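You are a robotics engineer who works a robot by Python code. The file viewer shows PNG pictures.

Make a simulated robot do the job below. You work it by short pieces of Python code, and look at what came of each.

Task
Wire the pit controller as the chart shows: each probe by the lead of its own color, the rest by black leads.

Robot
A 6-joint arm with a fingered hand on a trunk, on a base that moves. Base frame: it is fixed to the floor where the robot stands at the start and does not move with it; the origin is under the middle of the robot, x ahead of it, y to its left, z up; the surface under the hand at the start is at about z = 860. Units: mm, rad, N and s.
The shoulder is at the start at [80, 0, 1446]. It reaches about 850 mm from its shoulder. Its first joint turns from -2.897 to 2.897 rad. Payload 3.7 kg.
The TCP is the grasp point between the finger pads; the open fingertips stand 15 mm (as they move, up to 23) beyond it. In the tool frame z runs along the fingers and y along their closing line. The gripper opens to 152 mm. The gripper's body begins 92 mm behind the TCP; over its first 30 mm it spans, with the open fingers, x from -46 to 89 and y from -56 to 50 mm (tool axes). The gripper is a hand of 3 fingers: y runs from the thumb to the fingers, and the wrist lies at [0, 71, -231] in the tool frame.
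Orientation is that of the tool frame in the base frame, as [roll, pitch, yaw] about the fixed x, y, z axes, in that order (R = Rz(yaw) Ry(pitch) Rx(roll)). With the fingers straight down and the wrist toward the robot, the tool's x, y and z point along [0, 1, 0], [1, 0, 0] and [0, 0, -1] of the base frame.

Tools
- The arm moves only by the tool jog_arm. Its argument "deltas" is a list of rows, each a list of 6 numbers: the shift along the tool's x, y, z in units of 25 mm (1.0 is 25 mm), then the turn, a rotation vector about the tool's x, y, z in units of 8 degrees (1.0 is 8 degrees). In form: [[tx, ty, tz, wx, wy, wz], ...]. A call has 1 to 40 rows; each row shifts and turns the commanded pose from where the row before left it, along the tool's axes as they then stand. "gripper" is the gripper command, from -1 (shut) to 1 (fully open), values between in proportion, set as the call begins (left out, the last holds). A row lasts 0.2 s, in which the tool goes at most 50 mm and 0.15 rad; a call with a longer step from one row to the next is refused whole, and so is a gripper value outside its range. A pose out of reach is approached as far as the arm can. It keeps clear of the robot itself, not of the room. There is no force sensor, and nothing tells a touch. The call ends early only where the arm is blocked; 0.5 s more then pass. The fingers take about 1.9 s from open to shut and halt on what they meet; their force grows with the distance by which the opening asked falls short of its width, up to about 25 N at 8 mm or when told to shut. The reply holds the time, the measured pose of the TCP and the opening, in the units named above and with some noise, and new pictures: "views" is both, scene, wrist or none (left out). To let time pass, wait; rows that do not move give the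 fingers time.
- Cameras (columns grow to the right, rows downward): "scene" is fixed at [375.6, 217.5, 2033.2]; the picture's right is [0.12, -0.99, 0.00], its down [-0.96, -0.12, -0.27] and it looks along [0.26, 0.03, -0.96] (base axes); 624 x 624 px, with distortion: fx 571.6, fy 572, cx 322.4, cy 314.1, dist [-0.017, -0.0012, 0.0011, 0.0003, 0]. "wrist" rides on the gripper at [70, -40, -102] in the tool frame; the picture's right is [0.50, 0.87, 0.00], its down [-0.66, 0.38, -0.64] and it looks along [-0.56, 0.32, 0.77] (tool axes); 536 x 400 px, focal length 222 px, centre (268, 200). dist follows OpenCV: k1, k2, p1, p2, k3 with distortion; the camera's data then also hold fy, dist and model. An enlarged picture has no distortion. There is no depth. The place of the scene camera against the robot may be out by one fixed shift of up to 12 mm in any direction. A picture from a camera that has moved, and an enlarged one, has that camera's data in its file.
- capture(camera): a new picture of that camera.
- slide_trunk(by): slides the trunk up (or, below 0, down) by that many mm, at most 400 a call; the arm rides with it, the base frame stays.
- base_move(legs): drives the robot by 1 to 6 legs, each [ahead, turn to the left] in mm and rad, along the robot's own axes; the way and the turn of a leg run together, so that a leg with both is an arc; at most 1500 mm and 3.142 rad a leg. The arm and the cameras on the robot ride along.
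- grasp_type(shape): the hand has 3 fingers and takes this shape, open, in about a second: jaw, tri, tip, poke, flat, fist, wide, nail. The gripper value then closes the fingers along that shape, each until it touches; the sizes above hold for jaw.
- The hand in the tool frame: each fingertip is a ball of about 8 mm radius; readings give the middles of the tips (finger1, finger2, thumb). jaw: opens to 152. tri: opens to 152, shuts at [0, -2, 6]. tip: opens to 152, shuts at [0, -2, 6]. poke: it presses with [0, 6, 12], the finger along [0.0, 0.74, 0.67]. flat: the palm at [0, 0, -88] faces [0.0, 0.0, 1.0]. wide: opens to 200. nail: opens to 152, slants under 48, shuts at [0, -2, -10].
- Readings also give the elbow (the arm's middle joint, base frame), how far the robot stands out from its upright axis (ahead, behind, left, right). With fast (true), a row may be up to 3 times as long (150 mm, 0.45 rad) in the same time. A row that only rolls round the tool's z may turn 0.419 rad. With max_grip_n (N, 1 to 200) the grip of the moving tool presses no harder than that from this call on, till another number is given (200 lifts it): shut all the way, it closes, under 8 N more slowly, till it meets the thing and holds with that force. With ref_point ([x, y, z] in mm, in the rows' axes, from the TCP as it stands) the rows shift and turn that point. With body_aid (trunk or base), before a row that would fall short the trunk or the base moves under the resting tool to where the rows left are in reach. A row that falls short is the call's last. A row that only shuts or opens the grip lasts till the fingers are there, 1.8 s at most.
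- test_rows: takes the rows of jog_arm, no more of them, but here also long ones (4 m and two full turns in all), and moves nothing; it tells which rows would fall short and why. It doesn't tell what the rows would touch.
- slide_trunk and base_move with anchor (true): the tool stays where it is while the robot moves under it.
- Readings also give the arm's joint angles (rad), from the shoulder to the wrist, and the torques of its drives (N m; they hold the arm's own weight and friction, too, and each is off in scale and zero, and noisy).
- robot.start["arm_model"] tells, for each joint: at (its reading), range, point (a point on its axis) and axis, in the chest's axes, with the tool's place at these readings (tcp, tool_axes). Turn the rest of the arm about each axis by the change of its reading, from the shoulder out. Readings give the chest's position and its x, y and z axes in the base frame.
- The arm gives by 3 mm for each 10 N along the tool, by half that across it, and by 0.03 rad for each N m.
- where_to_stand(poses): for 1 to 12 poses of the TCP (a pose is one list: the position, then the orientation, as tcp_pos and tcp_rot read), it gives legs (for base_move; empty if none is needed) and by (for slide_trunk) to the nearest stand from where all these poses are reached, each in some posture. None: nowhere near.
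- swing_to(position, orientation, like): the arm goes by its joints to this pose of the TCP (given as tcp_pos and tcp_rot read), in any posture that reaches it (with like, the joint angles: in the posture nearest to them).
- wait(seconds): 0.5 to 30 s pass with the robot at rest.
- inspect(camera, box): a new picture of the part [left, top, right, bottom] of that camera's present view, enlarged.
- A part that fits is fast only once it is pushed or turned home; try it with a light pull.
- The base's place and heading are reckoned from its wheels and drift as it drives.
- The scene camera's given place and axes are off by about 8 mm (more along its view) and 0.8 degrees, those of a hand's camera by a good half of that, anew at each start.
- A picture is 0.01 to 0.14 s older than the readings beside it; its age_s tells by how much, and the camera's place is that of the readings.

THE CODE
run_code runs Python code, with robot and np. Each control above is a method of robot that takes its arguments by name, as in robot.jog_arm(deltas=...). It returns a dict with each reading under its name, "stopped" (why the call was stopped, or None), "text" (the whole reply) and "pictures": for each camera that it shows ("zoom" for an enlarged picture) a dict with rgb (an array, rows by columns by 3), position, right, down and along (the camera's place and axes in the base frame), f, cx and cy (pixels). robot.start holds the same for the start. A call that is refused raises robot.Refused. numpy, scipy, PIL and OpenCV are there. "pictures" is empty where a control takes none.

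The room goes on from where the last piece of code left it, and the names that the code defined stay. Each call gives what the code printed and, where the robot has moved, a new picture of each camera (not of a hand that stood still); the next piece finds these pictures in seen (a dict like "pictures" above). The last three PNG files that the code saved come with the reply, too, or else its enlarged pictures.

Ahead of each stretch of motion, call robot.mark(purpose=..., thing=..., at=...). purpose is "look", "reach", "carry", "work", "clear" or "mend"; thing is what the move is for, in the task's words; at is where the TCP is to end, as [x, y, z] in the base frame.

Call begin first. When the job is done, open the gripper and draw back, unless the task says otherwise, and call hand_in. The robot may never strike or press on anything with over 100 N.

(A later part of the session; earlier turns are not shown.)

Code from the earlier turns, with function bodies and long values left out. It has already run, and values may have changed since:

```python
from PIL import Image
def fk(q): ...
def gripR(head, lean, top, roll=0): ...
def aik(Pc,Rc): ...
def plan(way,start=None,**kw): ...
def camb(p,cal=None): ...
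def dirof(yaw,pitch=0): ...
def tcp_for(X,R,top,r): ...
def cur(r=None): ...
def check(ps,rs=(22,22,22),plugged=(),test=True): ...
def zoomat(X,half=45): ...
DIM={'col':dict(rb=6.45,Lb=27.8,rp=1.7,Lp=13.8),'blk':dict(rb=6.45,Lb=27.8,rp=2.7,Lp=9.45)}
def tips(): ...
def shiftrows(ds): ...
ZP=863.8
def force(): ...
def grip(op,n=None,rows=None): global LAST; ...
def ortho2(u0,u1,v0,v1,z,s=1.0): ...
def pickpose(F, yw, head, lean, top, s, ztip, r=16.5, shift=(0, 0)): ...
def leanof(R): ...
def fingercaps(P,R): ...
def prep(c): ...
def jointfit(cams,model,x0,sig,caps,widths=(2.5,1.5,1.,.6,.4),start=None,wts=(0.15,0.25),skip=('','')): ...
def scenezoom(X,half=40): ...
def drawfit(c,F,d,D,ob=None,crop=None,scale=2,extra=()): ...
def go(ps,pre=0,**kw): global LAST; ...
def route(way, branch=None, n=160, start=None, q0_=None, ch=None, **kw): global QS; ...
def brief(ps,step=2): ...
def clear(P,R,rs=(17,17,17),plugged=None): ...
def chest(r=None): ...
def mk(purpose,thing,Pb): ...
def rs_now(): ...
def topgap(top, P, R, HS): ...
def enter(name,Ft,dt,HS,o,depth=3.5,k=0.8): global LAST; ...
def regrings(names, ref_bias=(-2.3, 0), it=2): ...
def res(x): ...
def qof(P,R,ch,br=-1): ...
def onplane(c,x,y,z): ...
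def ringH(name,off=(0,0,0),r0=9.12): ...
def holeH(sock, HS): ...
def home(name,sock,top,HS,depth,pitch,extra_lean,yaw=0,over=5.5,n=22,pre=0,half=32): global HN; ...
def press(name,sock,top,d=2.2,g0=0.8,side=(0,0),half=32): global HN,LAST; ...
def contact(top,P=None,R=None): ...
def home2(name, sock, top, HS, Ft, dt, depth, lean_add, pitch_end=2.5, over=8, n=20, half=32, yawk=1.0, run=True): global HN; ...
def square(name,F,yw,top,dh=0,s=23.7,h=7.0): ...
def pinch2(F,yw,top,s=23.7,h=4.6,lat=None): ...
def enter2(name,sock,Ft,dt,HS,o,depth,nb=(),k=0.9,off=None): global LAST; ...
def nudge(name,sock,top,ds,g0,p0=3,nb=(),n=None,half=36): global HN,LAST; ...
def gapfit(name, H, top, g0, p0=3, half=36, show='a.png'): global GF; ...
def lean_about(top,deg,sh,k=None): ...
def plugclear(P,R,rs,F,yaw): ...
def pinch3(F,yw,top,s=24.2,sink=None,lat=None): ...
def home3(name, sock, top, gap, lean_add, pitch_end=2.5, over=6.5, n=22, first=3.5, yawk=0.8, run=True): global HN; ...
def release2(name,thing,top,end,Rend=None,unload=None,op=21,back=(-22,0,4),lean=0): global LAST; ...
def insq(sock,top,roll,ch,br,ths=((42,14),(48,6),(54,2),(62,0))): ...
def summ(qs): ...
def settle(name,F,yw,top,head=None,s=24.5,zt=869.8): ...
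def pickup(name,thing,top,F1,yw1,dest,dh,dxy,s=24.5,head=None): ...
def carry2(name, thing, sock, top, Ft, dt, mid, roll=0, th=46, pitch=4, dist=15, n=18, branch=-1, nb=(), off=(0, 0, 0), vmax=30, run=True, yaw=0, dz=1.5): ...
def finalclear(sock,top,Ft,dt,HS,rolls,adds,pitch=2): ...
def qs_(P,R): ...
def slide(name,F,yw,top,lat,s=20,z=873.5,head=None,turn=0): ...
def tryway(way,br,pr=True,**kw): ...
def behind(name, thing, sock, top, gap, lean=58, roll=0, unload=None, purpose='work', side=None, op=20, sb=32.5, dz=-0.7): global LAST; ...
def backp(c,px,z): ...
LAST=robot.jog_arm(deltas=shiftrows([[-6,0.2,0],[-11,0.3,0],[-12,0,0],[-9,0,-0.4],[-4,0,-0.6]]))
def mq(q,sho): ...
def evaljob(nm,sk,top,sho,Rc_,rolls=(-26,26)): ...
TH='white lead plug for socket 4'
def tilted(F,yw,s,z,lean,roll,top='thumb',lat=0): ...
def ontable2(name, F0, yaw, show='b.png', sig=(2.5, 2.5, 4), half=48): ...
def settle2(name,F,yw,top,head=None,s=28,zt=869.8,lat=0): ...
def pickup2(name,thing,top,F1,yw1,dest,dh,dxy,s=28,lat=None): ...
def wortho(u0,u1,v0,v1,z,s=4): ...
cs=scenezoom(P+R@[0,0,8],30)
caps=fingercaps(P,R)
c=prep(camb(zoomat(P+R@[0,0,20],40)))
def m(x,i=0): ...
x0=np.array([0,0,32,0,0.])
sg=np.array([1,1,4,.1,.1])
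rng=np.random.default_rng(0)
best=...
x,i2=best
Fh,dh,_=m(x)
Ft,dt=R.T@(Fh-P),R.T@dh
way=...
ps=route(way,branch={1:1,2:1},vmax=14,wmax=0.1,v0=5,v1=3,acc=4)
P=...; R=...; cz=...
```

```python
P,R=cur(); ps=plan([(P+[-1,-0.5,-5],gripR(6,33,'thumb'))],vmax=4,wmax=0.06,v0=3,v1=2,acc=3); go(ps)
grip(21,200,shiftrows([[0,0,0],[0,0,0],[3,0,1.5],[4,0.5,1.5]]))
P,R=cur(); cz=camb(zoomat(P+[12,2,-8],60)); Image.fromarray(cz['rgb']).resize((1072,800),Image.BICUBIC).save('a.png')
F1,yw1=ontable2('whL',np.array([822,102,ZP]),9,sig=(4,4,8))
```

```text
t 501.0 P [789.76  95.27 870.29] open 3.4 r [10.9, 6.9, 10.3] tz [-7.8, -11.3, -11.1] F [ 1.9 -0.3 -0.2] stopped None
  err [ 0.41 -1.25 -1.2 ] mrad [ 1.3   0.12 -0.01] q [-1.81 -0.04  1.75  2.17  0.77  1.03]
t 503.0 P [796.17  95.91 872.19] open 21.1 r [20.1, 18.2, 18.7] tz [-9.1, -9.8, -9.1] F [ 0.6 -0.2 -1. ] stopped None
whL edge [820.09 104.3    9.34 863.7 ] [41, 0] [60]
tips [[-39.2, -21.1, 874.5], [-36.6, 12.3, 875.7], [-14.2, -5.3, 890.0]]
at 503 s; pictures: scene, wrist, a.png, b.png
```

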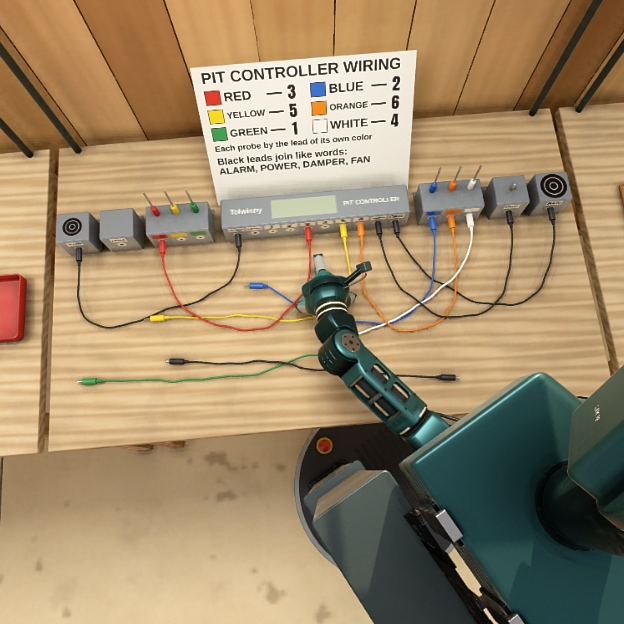

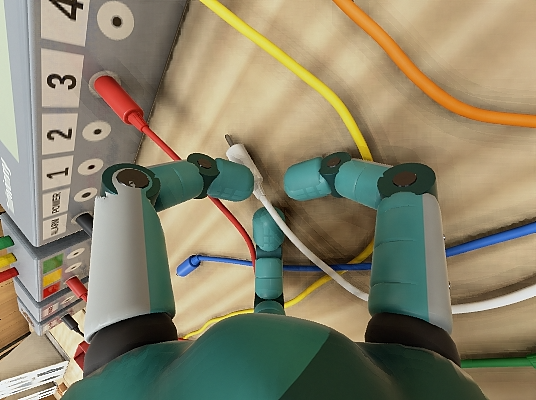

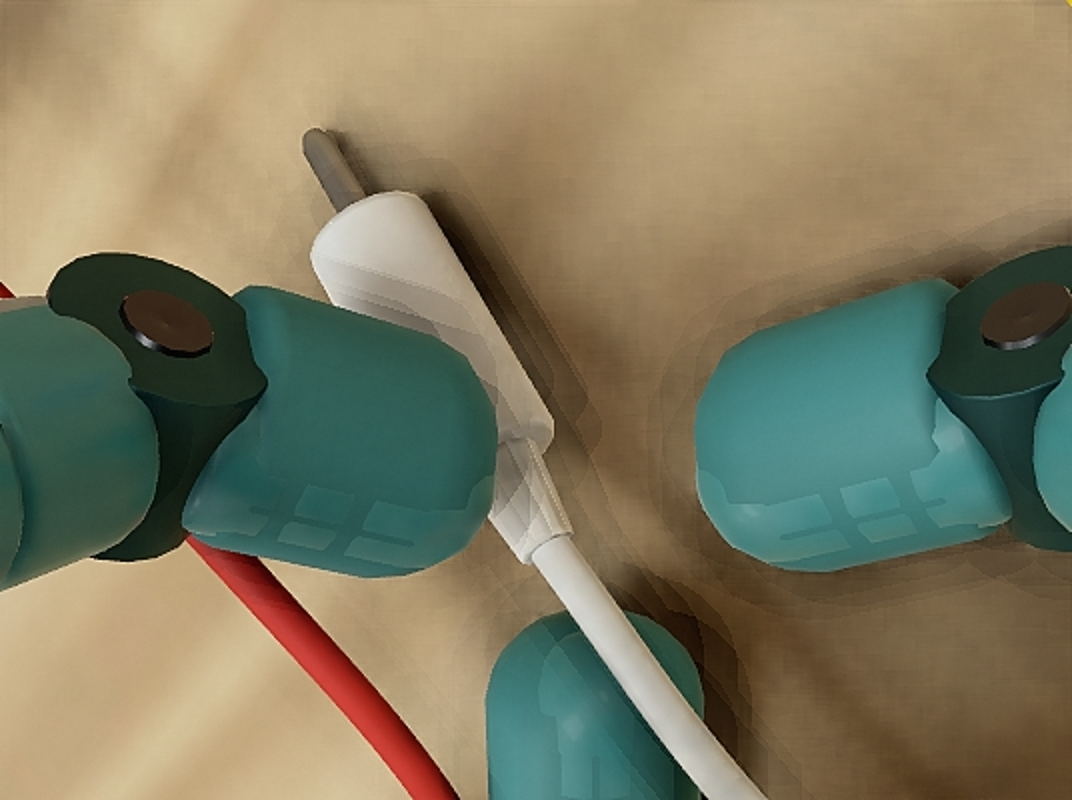

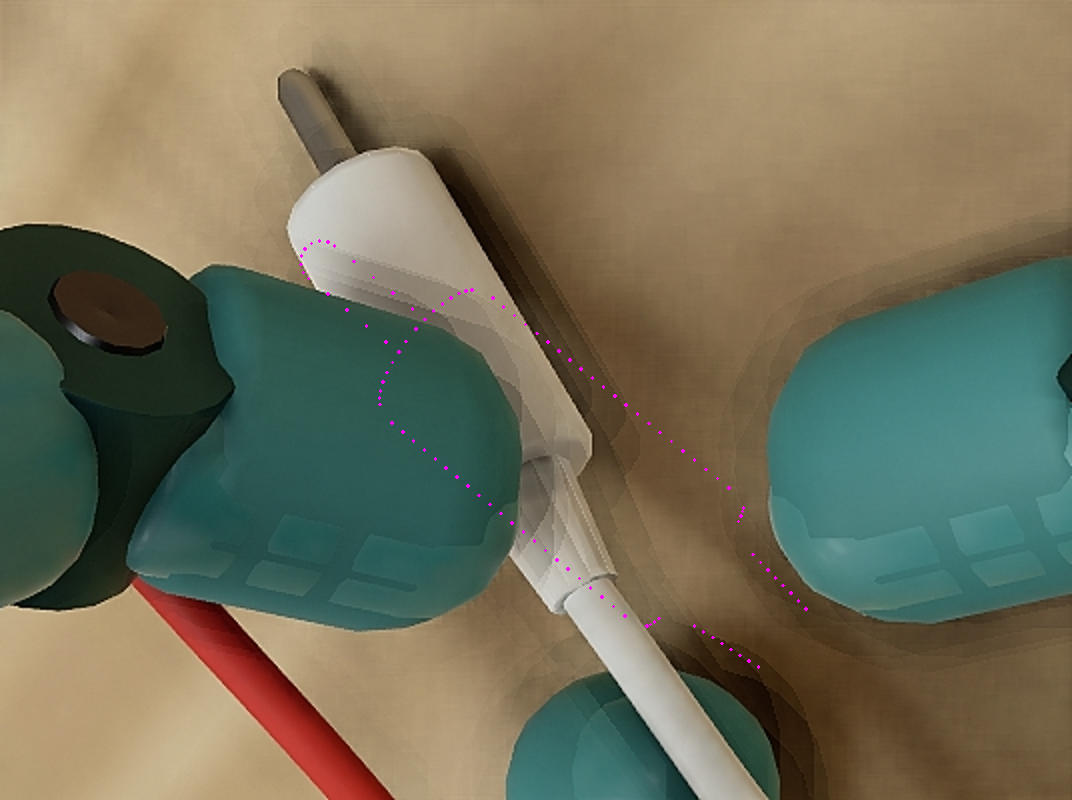

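```python
P,R=cur(); caps=fingercaps(P,R); c=prep(camb(zoomat(P+[20,2,-6],48)))
def m(x,i=0):
    d=dirof(x[2],x[3]); return np.array([x[0],x[1],x[4]]),d,DIM['col']
x0=np.array([832,98,-10,-15,863.8]); sg=np.array([4,4,10,8,.6]); rng=np.random.default_rng(0); best=None
for k in range(80):
    x,i2=jointfit([c],m,x0,sg,[caps[0],caps[2]],widths=(1.5,1.,.6,.4),start=x0+(k>0)*rng.normal(size=5)*sg*.8)
    if best is None or i2['score']>best[1]['score']: best=(x,i2)
x,i2=best; Fh,dh,_=m(x); print(x,i2['inl'],i2['n'],'boot end',Fh-40*dh,'tip',Fh+13.8*dh); drawfit(c,*m(x)).save('a.png'); print(tips())
cs=scenezoom(np.array([770,90,864.]),50); Image.fromarray(cs['rgb']).resize((900,900),Image.BICUBIC).save('b.png')
```

```text
[832.02  99.34  -2.41 -17.76 864.02] [72, 0] [73] boot end [793.96 100.94 876.22] tip [845.15  98.79 859.81]
[[784.81  77.13 874.46]
 [781.96 110.51 875.73]
 [806.93  96.72 889.97]]
at 503 s; pictures: a.png, b.png
```

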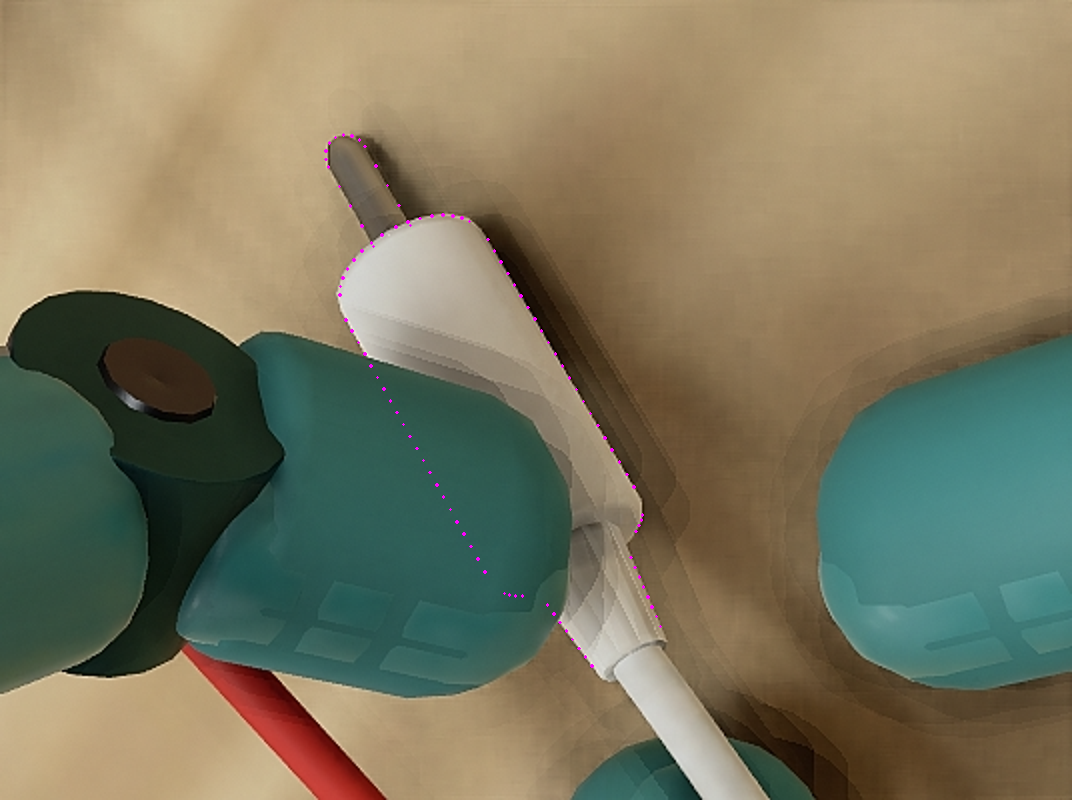

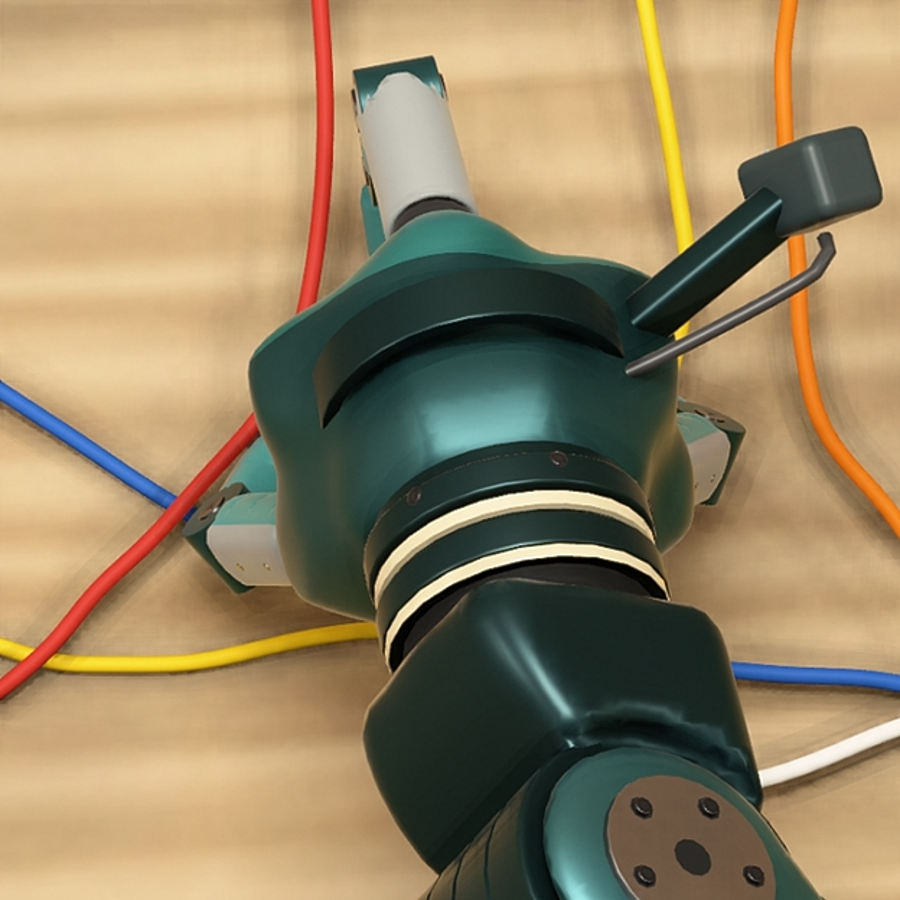

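```python
P,R=cur(); Rn=gripR(2,31,'thumb'); Pn=tcp_for([803,100.5,874.5],Rn,'thumb',19)
ps=plan([(P+[3,6,0],gripR(4.5,32,'thumb')),(Pn,Rn)],vmax=6,wmax=0.06,v0=4,v1=3,acc=3); brief(ps,1)
if check(ps,(19,)*3):
    go(ps); P,R=cur(); caps=fingercaps(P,R); c=prep(camb(zoomat(P+[5,0,-6],48)))
    x0=np.array([832,99,-2,-8,863.8]); sg=np.array([3,3,7,9,.6]); best=None
    for k in range(80):
        x,i2=jointfit([c],m,x0,sg,[caps[0],caps[2]],widths=(1.5,1.,.6,.4),start=x0+(k>0)*rng.normal(size=5)*sg*.8)
        if best is None or i2['score']>best[1]['score']: best=(x,i2)
    x,i2=best; Fh,dh,_=m(x); print(x,i2['inl'],i2['n'],'boot end',Fh-40*dh,'tip',Fh+13.8*dh); drawfit(c,*m(x)).save('a.png'); print(tips())
```

```text
[(796, 96, 872, 33), (797, 100, 872, 32), (802, 102, 872, 32), (807, 102, 872, 31), (812, 101, 871, 31), (816, 101, 871, 31)]
rows 5 clear {'table': (5.6, 'f13'), 'box': (52.6, 'thumb7'), 'probe': (210.5, 'cam'), 'chart': (142.7, 'thumb7'), 'plugs': (21.0, 'thumb3')} margin [1.05 1.13 0.83 0.68 0.13 1.97] max dq 0.03 nan 0 elbow min z 1026 qend [-1.79  0.06  1.65  2.18  0.83  1.03]
every row is in reach
t 504.4 P [818.09 100.4  871.37] open 21.4 r [20.1, 18.2, 18.7] tz [-9.1, -9.8, -9.1] F [-0.1 -0.3  0.1] stopped None
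  err [ 1.83 -0.53  0.48] mrad [-2.14 -1.51 -0.99] q [-1.79  0.06  1.65  2.18  0.83  1.03]
[832.29  96.68  -4.54  -7.18 864.91] [53, 0] [68] boot end [792.73  99.82 869.91] tip [845.94  95.59 863.18]
[[805.36  82.53 874.2 ]
 [804.88 116.03 875.34]
 [829.25 100.58 888.93]]
at 505 s; pictures: scene, wrist, a.png
```

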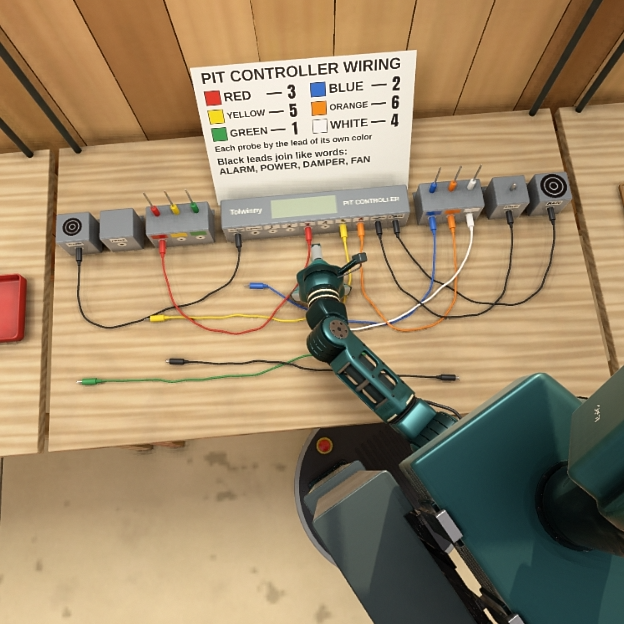

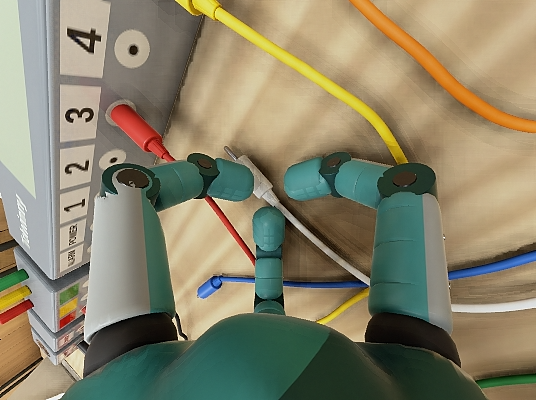

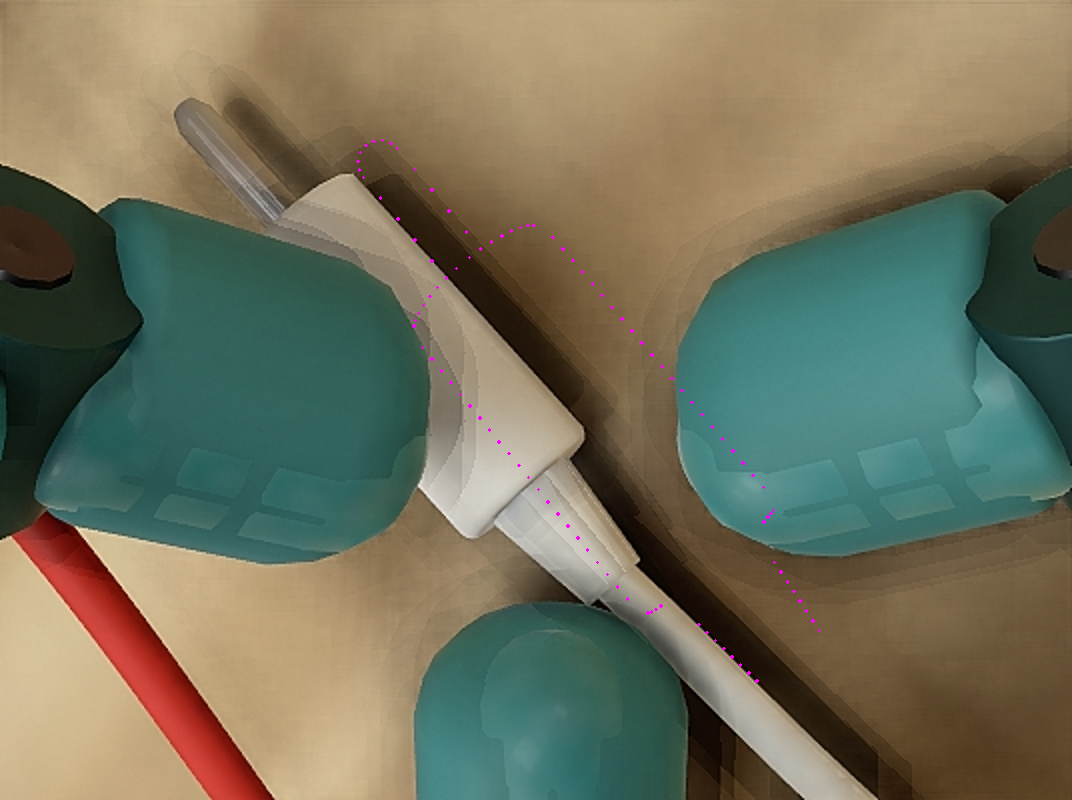

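```python
F1,yw1=ontable2('whL',np.array([845,103,ZP]),-3,sig=(3,3,5))
wortho(720,900,10,190,859.4,5).save('a.png')
```

```text
whL edge [847.07 105.08  -5.72 863.98] [75, 0] [76]
tips [[-39.3, -26.6, 874.2], [-43.1, 6.7, 875.3], [-17.3, -6.3, 888.9]]
at 505 s; pictures: b.png, a.png
```

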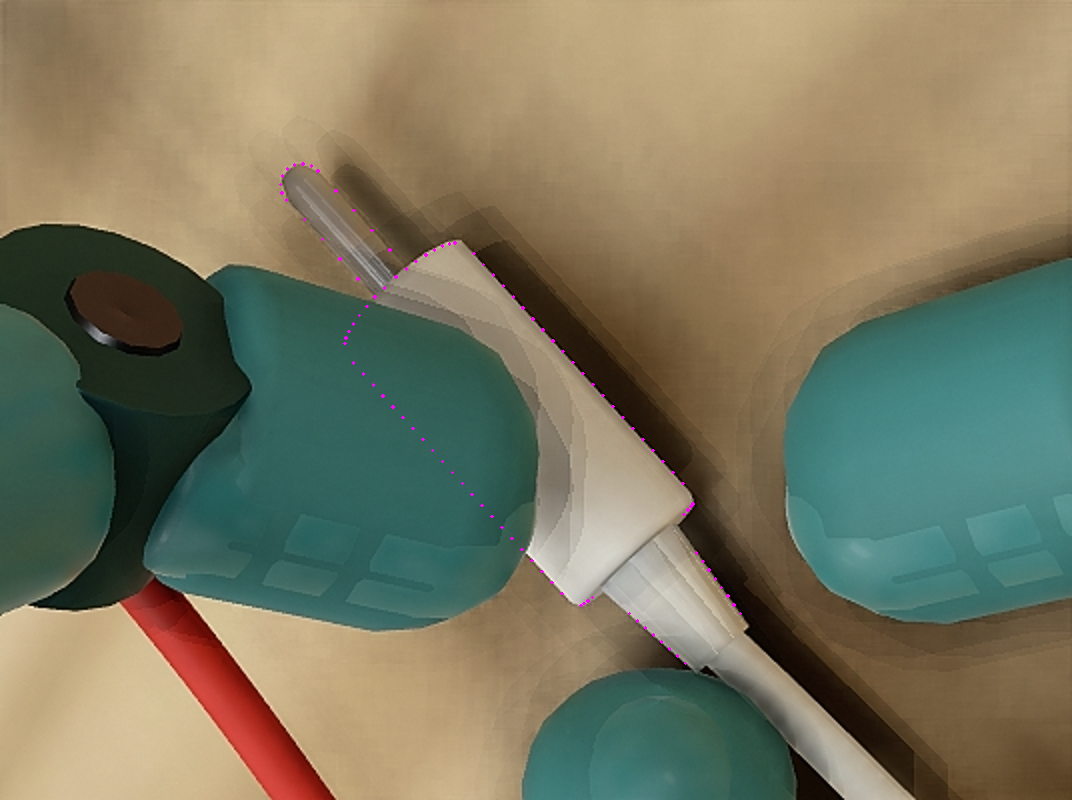

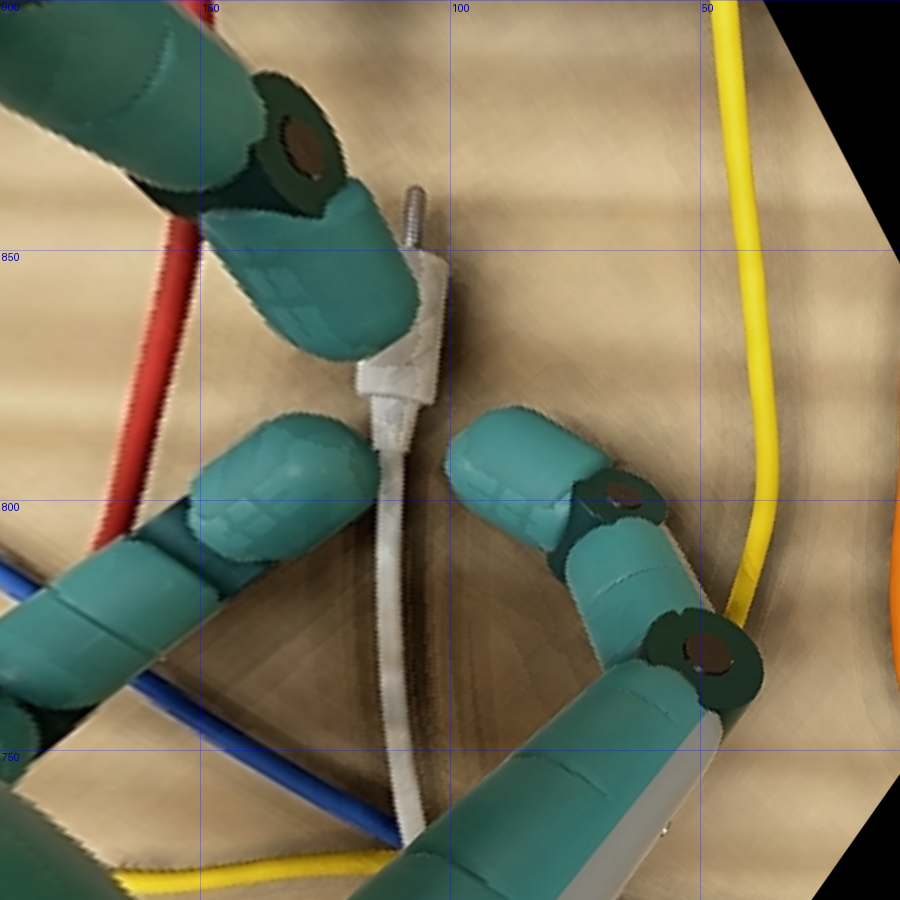

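```python
P,R=cur(); Rn=gripR(8,31,'thumb'); Pn=tcp_for([803.5,87.5,871.3],Rn,'thumb',19)
ps=plan([(Pn+[0,3,2.5],Rn),(Pn,Rn)],vmax=6,wmax=0.06,v0=4,v1=3,acc=3); brief(ps,1)
if check(ps,(19,)*3):
    go(ps); F1,yw1=ontable2('whL',np.array([846,102,ZP]),10,sig=(3,4,8))
```

```text
[(818, 100, 871, 31), (817, 100, 871, 31), (817, 97, 871, 31), (817, 92, 870, 31), (817, 89, 868, 31)]
rows 4 clear {'table': (2.4, 'f13'), 'box': (51.0, 'thumb7'), 'probe': (195.2, 'cam'), 'chart': (141.0, 'thumb7'), 'plugs': (19.6, 'thumb3')} margin [1.07 1.16 0.86 0.53 0.13 1.97] max dq 0.08 nan 0 elbow min z 1027 qend [-1.71  0.01  1.7   2.33  0.69  0.87]
every row is in reach
t 505.9 P [814.64  91.29 867.41] open 21.4 r [20.1, 18.2, 18.7] tz [-9.1, -9.8, -9.1] F [1.7 0.3 0.1] stopped None
  err [-1.92  1.95 -0.38] mrad [ 4.1  -1.34 -3.38] q [-1.72  0.01  1.7   2.31  0.69  0.88]
whL edge [844.96 100.71   3.65 864.16] [65, 0] [70]
tips [[-42.7, -25.9, 870.0], [-44.5, 7.6, 871.4], [-19.5, -7.0, 884.9]]
at 506 s; pictures: scene, wrist, b.png
```

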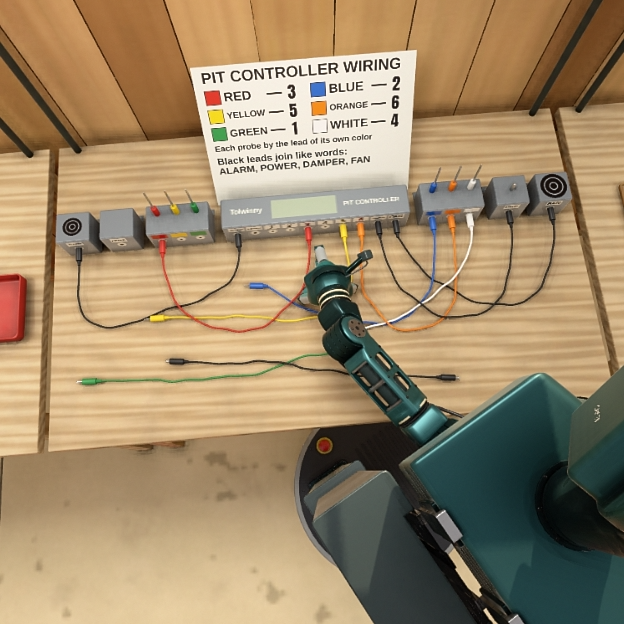

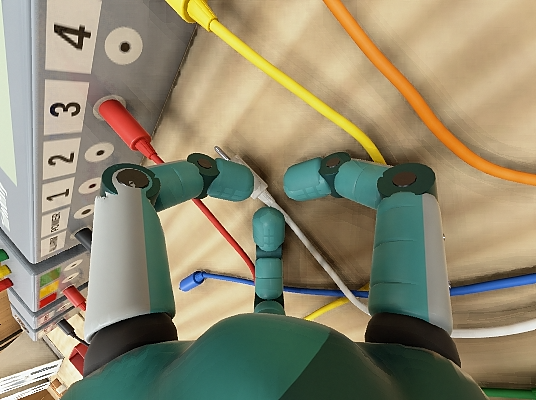

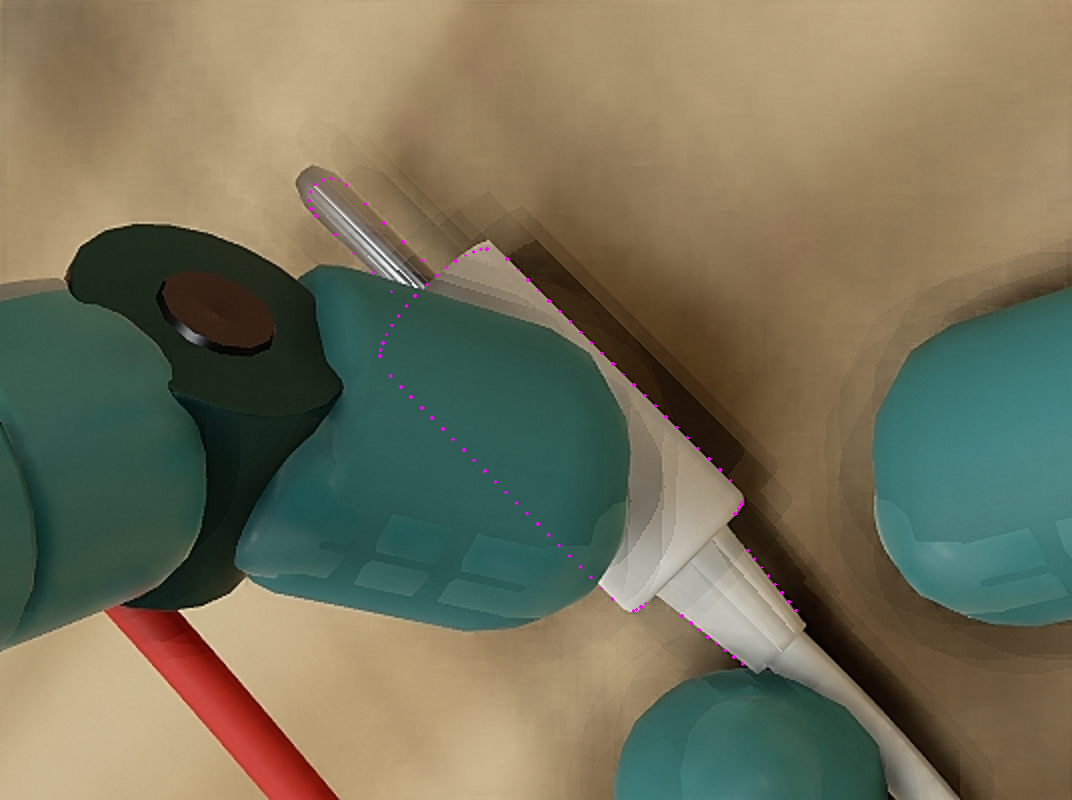

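```python
P,R=cur(); ps=plan([(P+[2,-15,0.8],R)],vmax=6,wmax=0.06,v0=4,v1=3,acc=3)
if check(ps,(19,)*3):
    go(ps); F1,yw1=ontable2('whL',np.array([844,92,ZP]),11,sig=(3,4,7))
    Pp,Rp=pickpose(F1,yw1,yw1,30,'thumb',26.5,869.5); print(qs_(Pp,Rp),clear(Pp,Rp,(19,)*3))
    wortho(720,900,10,190,859.4,5).save('a.png')
```

```text
rows 3 clear {'table': (1.9, 'f13'), 'box': (52.4, 'thumb7'), 'probe': (185.6, 'cam'), 'chart': (142.5, 'thumb7'), 'plugs': (24.6, 'thumb3')} margin [1.14 1.14 0.84 0.5  0.26 2.12] max dq 0.02 nan 0 elbow min z 1027 qend [-1.68 -0.01  1.72  2.36  0.67  0.83]
every row is in reach
t 507.0 P [819.44  75.28 868.43] open 21.0 r [18.2, 18.2, 18.7] tz [-10.4, -9.8, -9.1] F [0.8 1.6 0.4] stopped None
  err [ 2.79 -1.01  0.22] mrad [ 0.33  0.87 -1.09] q [-1.67 -0.01  1.73  2.37  0.66  0.83]
whL edge [845.76  85.12   7.15 863.87] [44, 0] [60]
tips [[-39.9, -22.6, 872.8], [-40.0, 9.4, 872.4], [-16.0, -6.7, 885.9]]
[array([-1.67,  0.05,  1.66, -0.76, -0.68, -2.33]), array([-1.67,  0.05,  1.66,  2.38,  0.68,  0.82])] {'table': (1.6, 'f13'), 'box': (36.3, 'thumb7'), 'probe': (180.6, 'cam'), 'chart': (126.5, 'thumb7'), 'plugs': (16.3, 'thumb3')}
at 507 s; pictures: scene, wrist, b.png, a.png
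```

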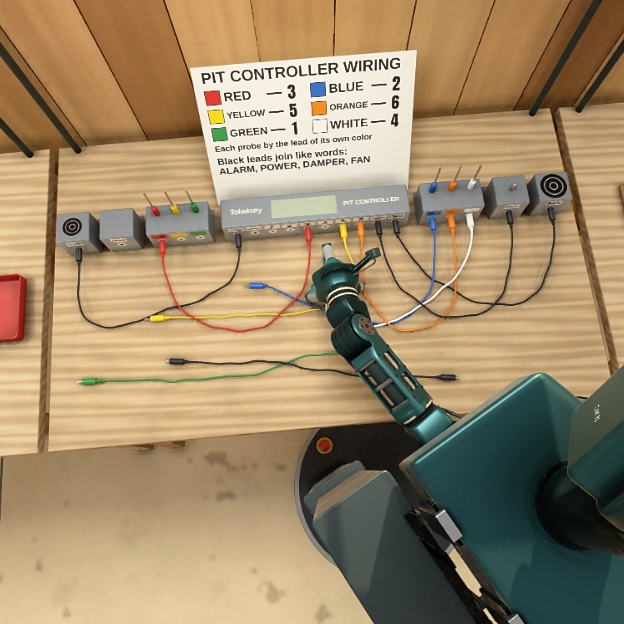

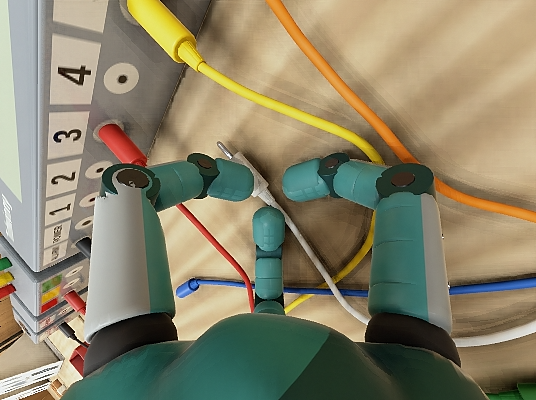

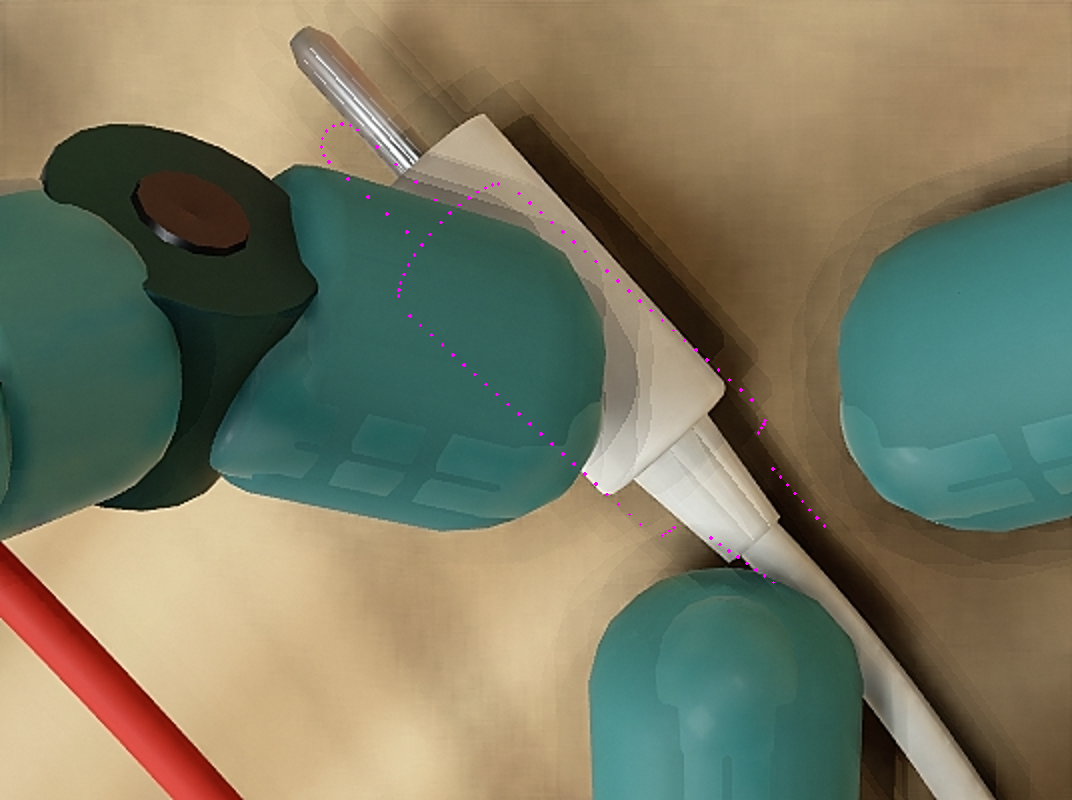

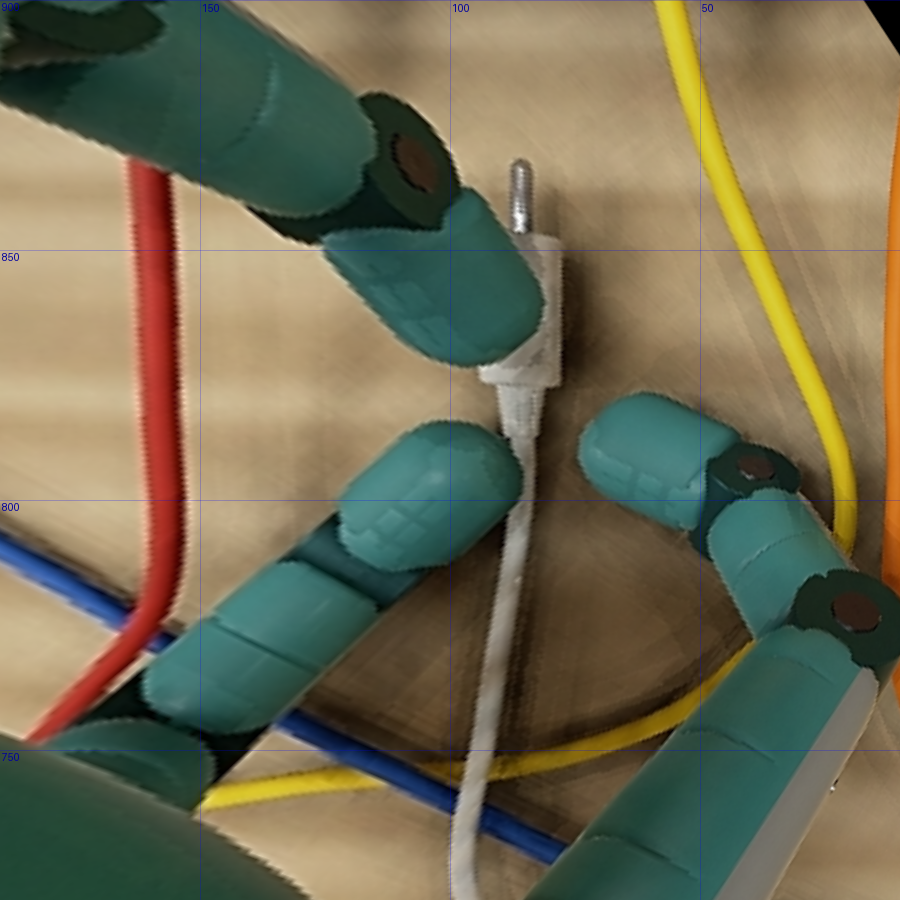

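```python
F1,yw1=ontable2('whL',np.array([850,83,ZP]),0,sig=(2,2,4),show='a.png')
Pp,Rp=pickpose(F1,yw1,yw1+1,30,'thumb',26.5,869.5); print(qs_(Pp,Rp),clear(Pp,Rp,(19,)*3))
```

```text
whL edge [850.42  82.25  -0.27 864.3 ] [69, 0] [74]
tips [[-41.3, -24.7, 872.8], [-45.6, 7.0, 872.4], [-19.7, -5.9, 885.9]]
[array([-1.71,  0.09,  1.61, -0.9 , -0.79, -2.16]), array([-1.71,  0.09,  1.61,  2.24,  0.79,  0.98])] {'table': (1.6, 'f13'), 'box': (31.5, 'thumb7'), 'probe': (183.7, 'cam'), 'chart': (121.7, 'thumb7'), 'plugs': (17.6, 'thumb3')}
at 507 s; pictures: a.png
```

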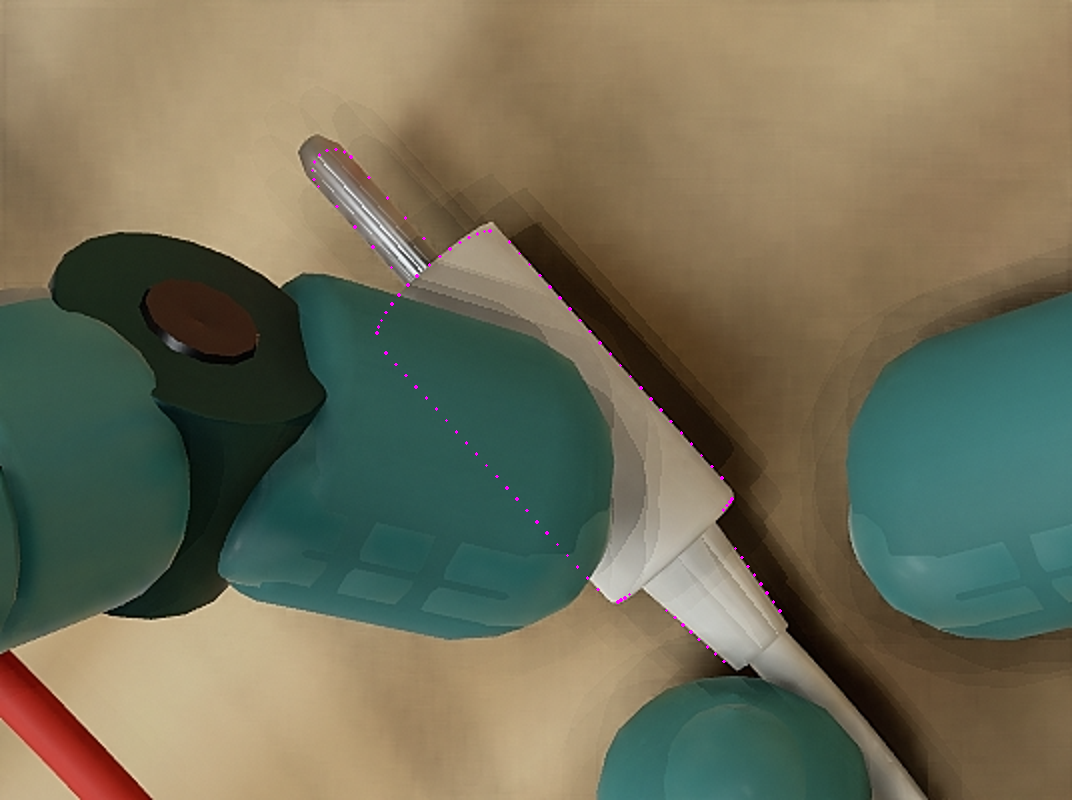

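```python
P,R=cur(); Pp,Rp=pickpose(F1,yw1,yw1+1,30,'thumb',26.5,870.8)
ps=plan([(Pp+[-12,0,1.0],Rp),(Pp,Rp)],vmax=6,wmax=0.07,v0=4,v1=3,acc=3); brief(ps,1)
if check(ps,(18.5,)*3):
    go(ps); F1,yw1=ontable2('whL',F1,yw1,sig=(3,3,4)); print(force())
```

```text
[(819, 75, 868, 31), (820, 78, 869, 31), (822, 82, 869, 30), (827, 83, 869, 30), (832, 83, 868, 30), (836, 83, 868, 30)]
rows 5 clear {'table': (3.0, 'f13'), 'box': (31.6, 'thumb7'), 'probe': (182.9, 'cam'), 'chart': (121.8, 'thumb7'), 'plugs': (17.9, 'thumb3')} margin [1.13 1.15 0.85 0.49 0.15 2.02] max dq 0.08 nan 0 elbow min z 1027 qend [-1.71  0.09  1.62  2.24  0.79  0.98]
every row is in reach
t 508.5 P [834.23  83.14 867.49] open 21.0 r [18.2, 18.2, 18.7] tz [-10.4, -9.8, -9.1] F [ 0.4  0.  -0.5] stopped None
  err [-1.74  0.62 -0.33] mrad [0.21 2.29 6.73] q [-1.71  0.08  1.63  2.25  0.79  0.96]
whL edge [848.66  85.12  -4.53 863.84] [40, 0] [56]
tips [[-25.2, -20.3, 872.2], [-28.2, 11.6, 871.7], [-2.6, -2.3, 884.7]]
[ 0.37  0.02 -0.46]
at 508 s; pictures: scene, wrist, b.png
```

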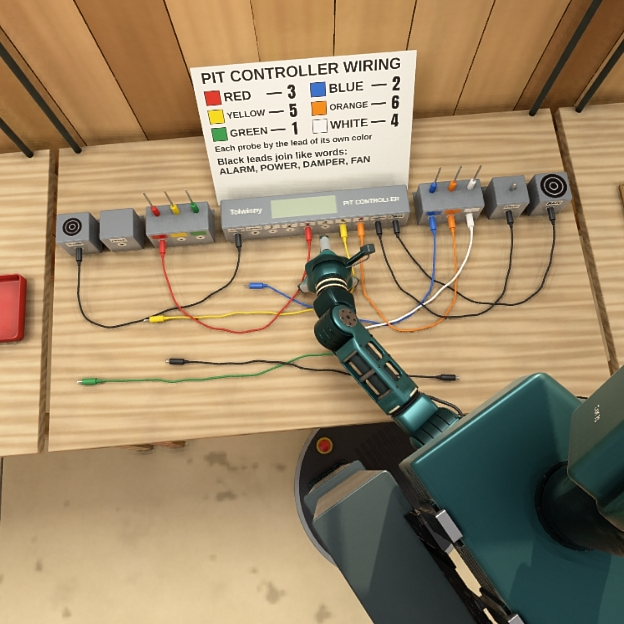

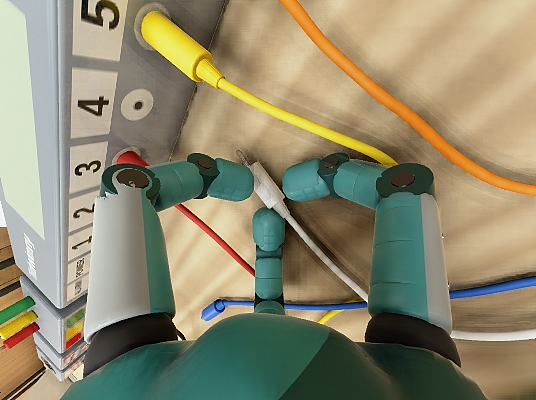

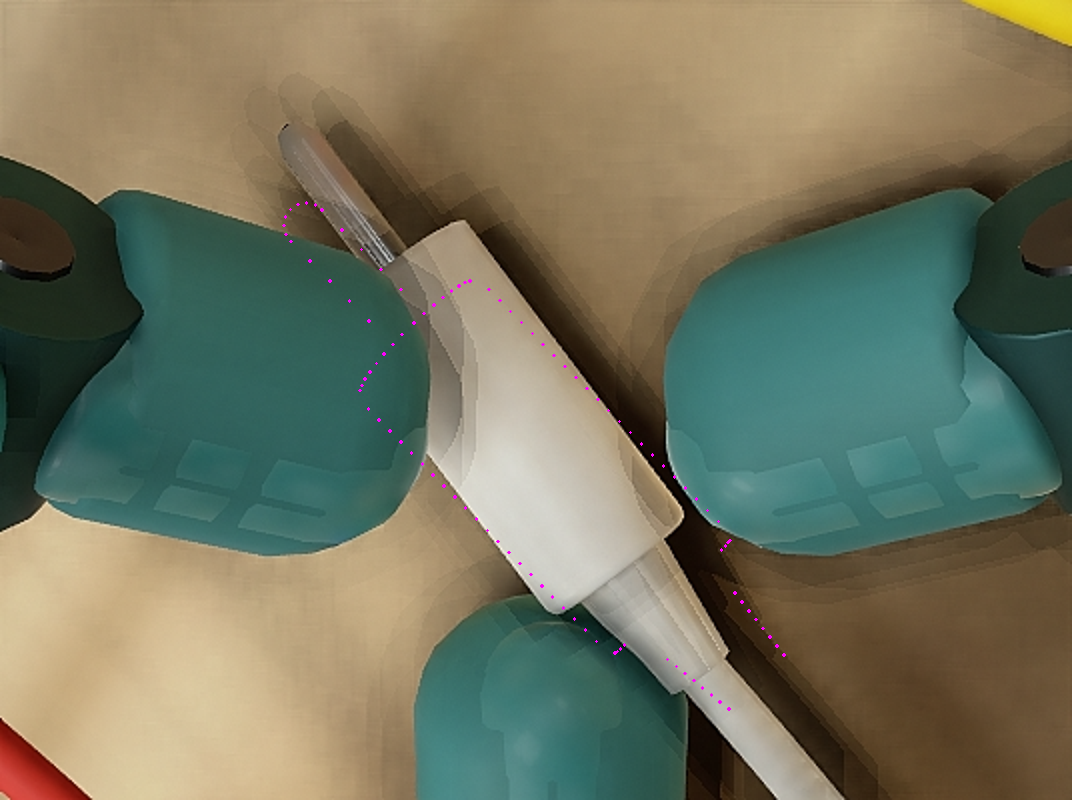

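```python
F1,yw1=ontable2('whL',np.array([852.5,82.5,ZP]),-9,sig=(1.5,1.5,3),show='a.png'); print(tips())
```

```text
whL edge [852.78  81.87 -13.31 863.97] [71, 0] [74]
tips [[-26.6, -21.7, 872.2], [-34.4, 9.4, 871.7], [-7.0, -0.4, 884.7]]
[[821.91  66.9  872.22]
 [821.49  98.89 871.66]
 [845.92  83.06 884.69]]
at 508 s; pictures: a.png
```

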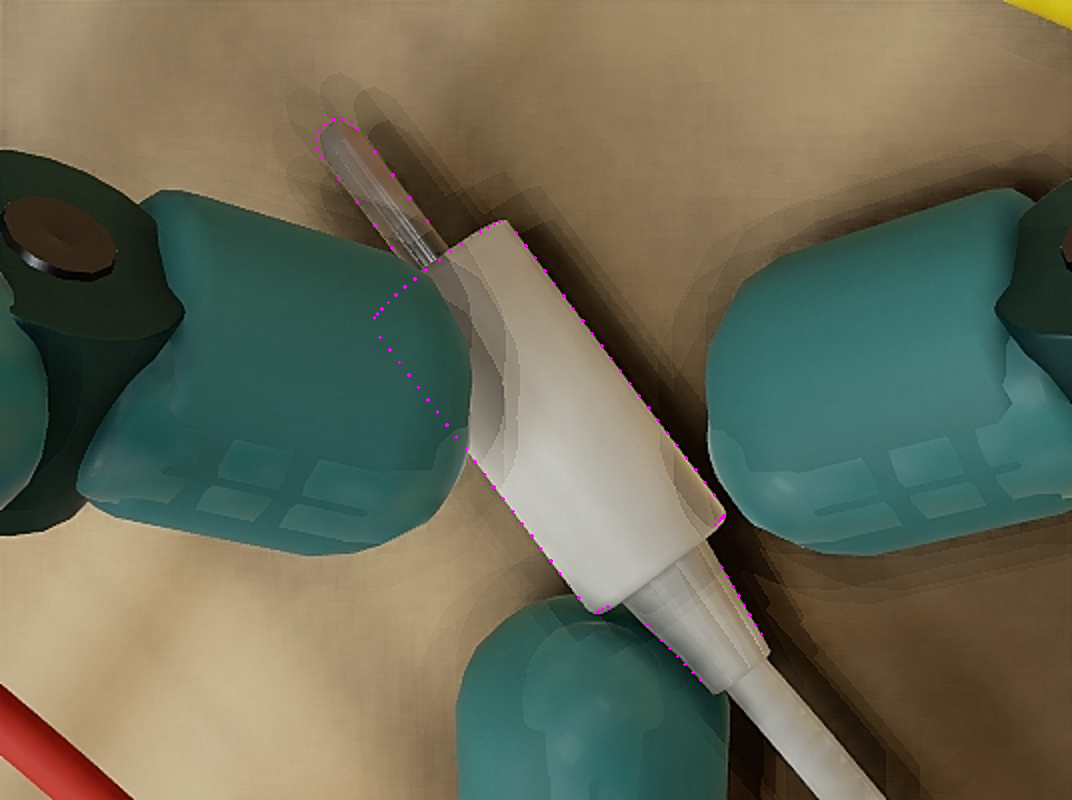

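```python
C0,Rc=chest()
for dzt in (0,40,80):
    for head in (-6,-9,-13):
        Pp,Rp=pickpose(F1,yw1,head,30,'thumb',26.5,870.8); print(dzt,head,[np.round(q,2) for q in aik(Rc.T@(Pp-C0-[0,0,dzt]),Rc.T@Rp) if q[4]>0],clear(Pp,Rp,(18.5,)*3)['plugs'])
print([j['range'] for j in robot.start['arm_model']['joints']] if 'joints' in robot.start['arm_model'] else robot.start['arm_model'])
```

```text
0 -6 [array([-1.76,  0.14,  1.55,  2.12,  0.92,  1.12])] (16.0, 'thumb3')
0 -9 [array([-1.78,  0.16,  1.52,  2.09,  0.98,  1.17])] (18.0, 'thumb3')
0 -13 [array([-1.8 ,  0.19,  1.48,  2.04,  1.05,  1.23])] (20.7, 'thumb3')
40 -6 [array([-1.76,  0.16,  1.38,  2.01,  0.85,  1.3 ])] (16.0, 'thumb3')
40 -9 [array([-1.78,  0.18,  1.35,  1.98,  0.91,  1.34])] (18.0, 'thumb3')
40 -13 [array([-1.8 ,  0.21,  1.31,  1.96,  0.98,  1.4 ])] (20.7, 'thumb3')
80 -6 [array([-1.76,  0.19,  1.18,  1.86,  0.79,  1.51])] (16.0, 'thumb3')
80 -9 [array([-1.78,  0.21,  1.14,  1.85,  0.85,  1.55])] (18.0, 'thumb3')
80 -13 [array([-1.8 ,  0.24,  1.1 ,  1.84,  0.93,  1.6 ])] (20.7, 'thumb3')
{'at': [0.15237, 0.86795, 0.0, 0.45187, -0.10804, -2.0101, -0.16336], 'range': [[-2.86234, 2.86234], [-1.15192, 2.16421], [0.0, 0.0], [0.03491, 2.56563], [-2.86234, 2.86234], [-2.00713, 0.95993], [-3.00197, 3.00197]], 'point': [[79.9, 0.0, 98.3], [79.9, 0.0, 0.1], [157.2, -11.8, -66.1], [359.8, -43.0, -193.8], [431.3, -54.0, -248.5], [601.7, -80.1, -292.7], [556.7, -80.1, -346.3]], 'axis': [[0.0, 0.0, -1.0], [-0.1519, -0.9884, 0.0], [0.0, 0.0, 0.0], [-0.1519, -0.9884, 0.0], [0.9575, -0.1471, -0.2482], [-0.1245, -0.9867, 0.1044], [-0.6428, 0.0, -0.7661]], 'slides': [False, False, False, False, False, False, False], 'tcp': [531.0, -80.1, -523.3], 'tool_axes': [[0.0, 1.0, 0.0001], [1.0, 0.0, 0.0], [0.0, 0.0001, -1.0]]}
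at 508 s; pictures: none, as the robot has not moved
```

```python
Pp,Rp=pickpose(F1,yw1,-6.5,30.5,'thumb',25.5,870.8,shift=(0,-2.5)); P,R=cur()
ps=plan([(P+[0.5,3,0.3],gripR(-3,30.5,'thumb')),(Pp,Rp)],vmax=4,wmax=0.06,v0=3,v1=2,acc=3); brief(ps,1)
if check(ps,(18.5,)*3):
    go(ps); F1,yw1=ontable2('whL',F1,yw1,sig=(2,2,4)); print(force())
```

```text
[(834, 83, 867, 30), (835, 86, 868, 30), (837, 85, 868, 30), (840, 84, 868, 30)]
rows 3 clear {'table': (2.7, 'f13'), 'box': (28.4, 'thumb7'), 'probe': (184.7, 'cam'), 'chart': (118.6, 'thumb7'), 'plugs': (16.6, 'thumb3')} margin [1.1  1.24 0.94 0.62 0.04 1.87] max dq 0.09 nan 0 elbow min z 1031 qend [-1.76  0.14  1.54  2.11  0.92  1.13]
every row is in reach
t 509.6 P [840.04  83.09 869.8 ] open 21.0 r [18.2, 18.2, 18.7] tz [-10.4, -9.8, -9.1] F [-0.4 -0.5  1.1] stopped None
  err [ 0.08 -0.78  1.86] mrad [-0.31 -2.71 -3.02] q [-1.76  0.13  1.56  2.11  0.92  1.13]
whL edge [852.8   82.65 -14.96 864.05] [71, 0] [73]
tips [[-22.7, -20.5, 874.4], [-27.1, 11.2, 873.8], [-1.1, -1.5, 887.2]]
[-0.39 -0.46  1.07]
at 510 s; pictures: scene, wrist, b.png
```

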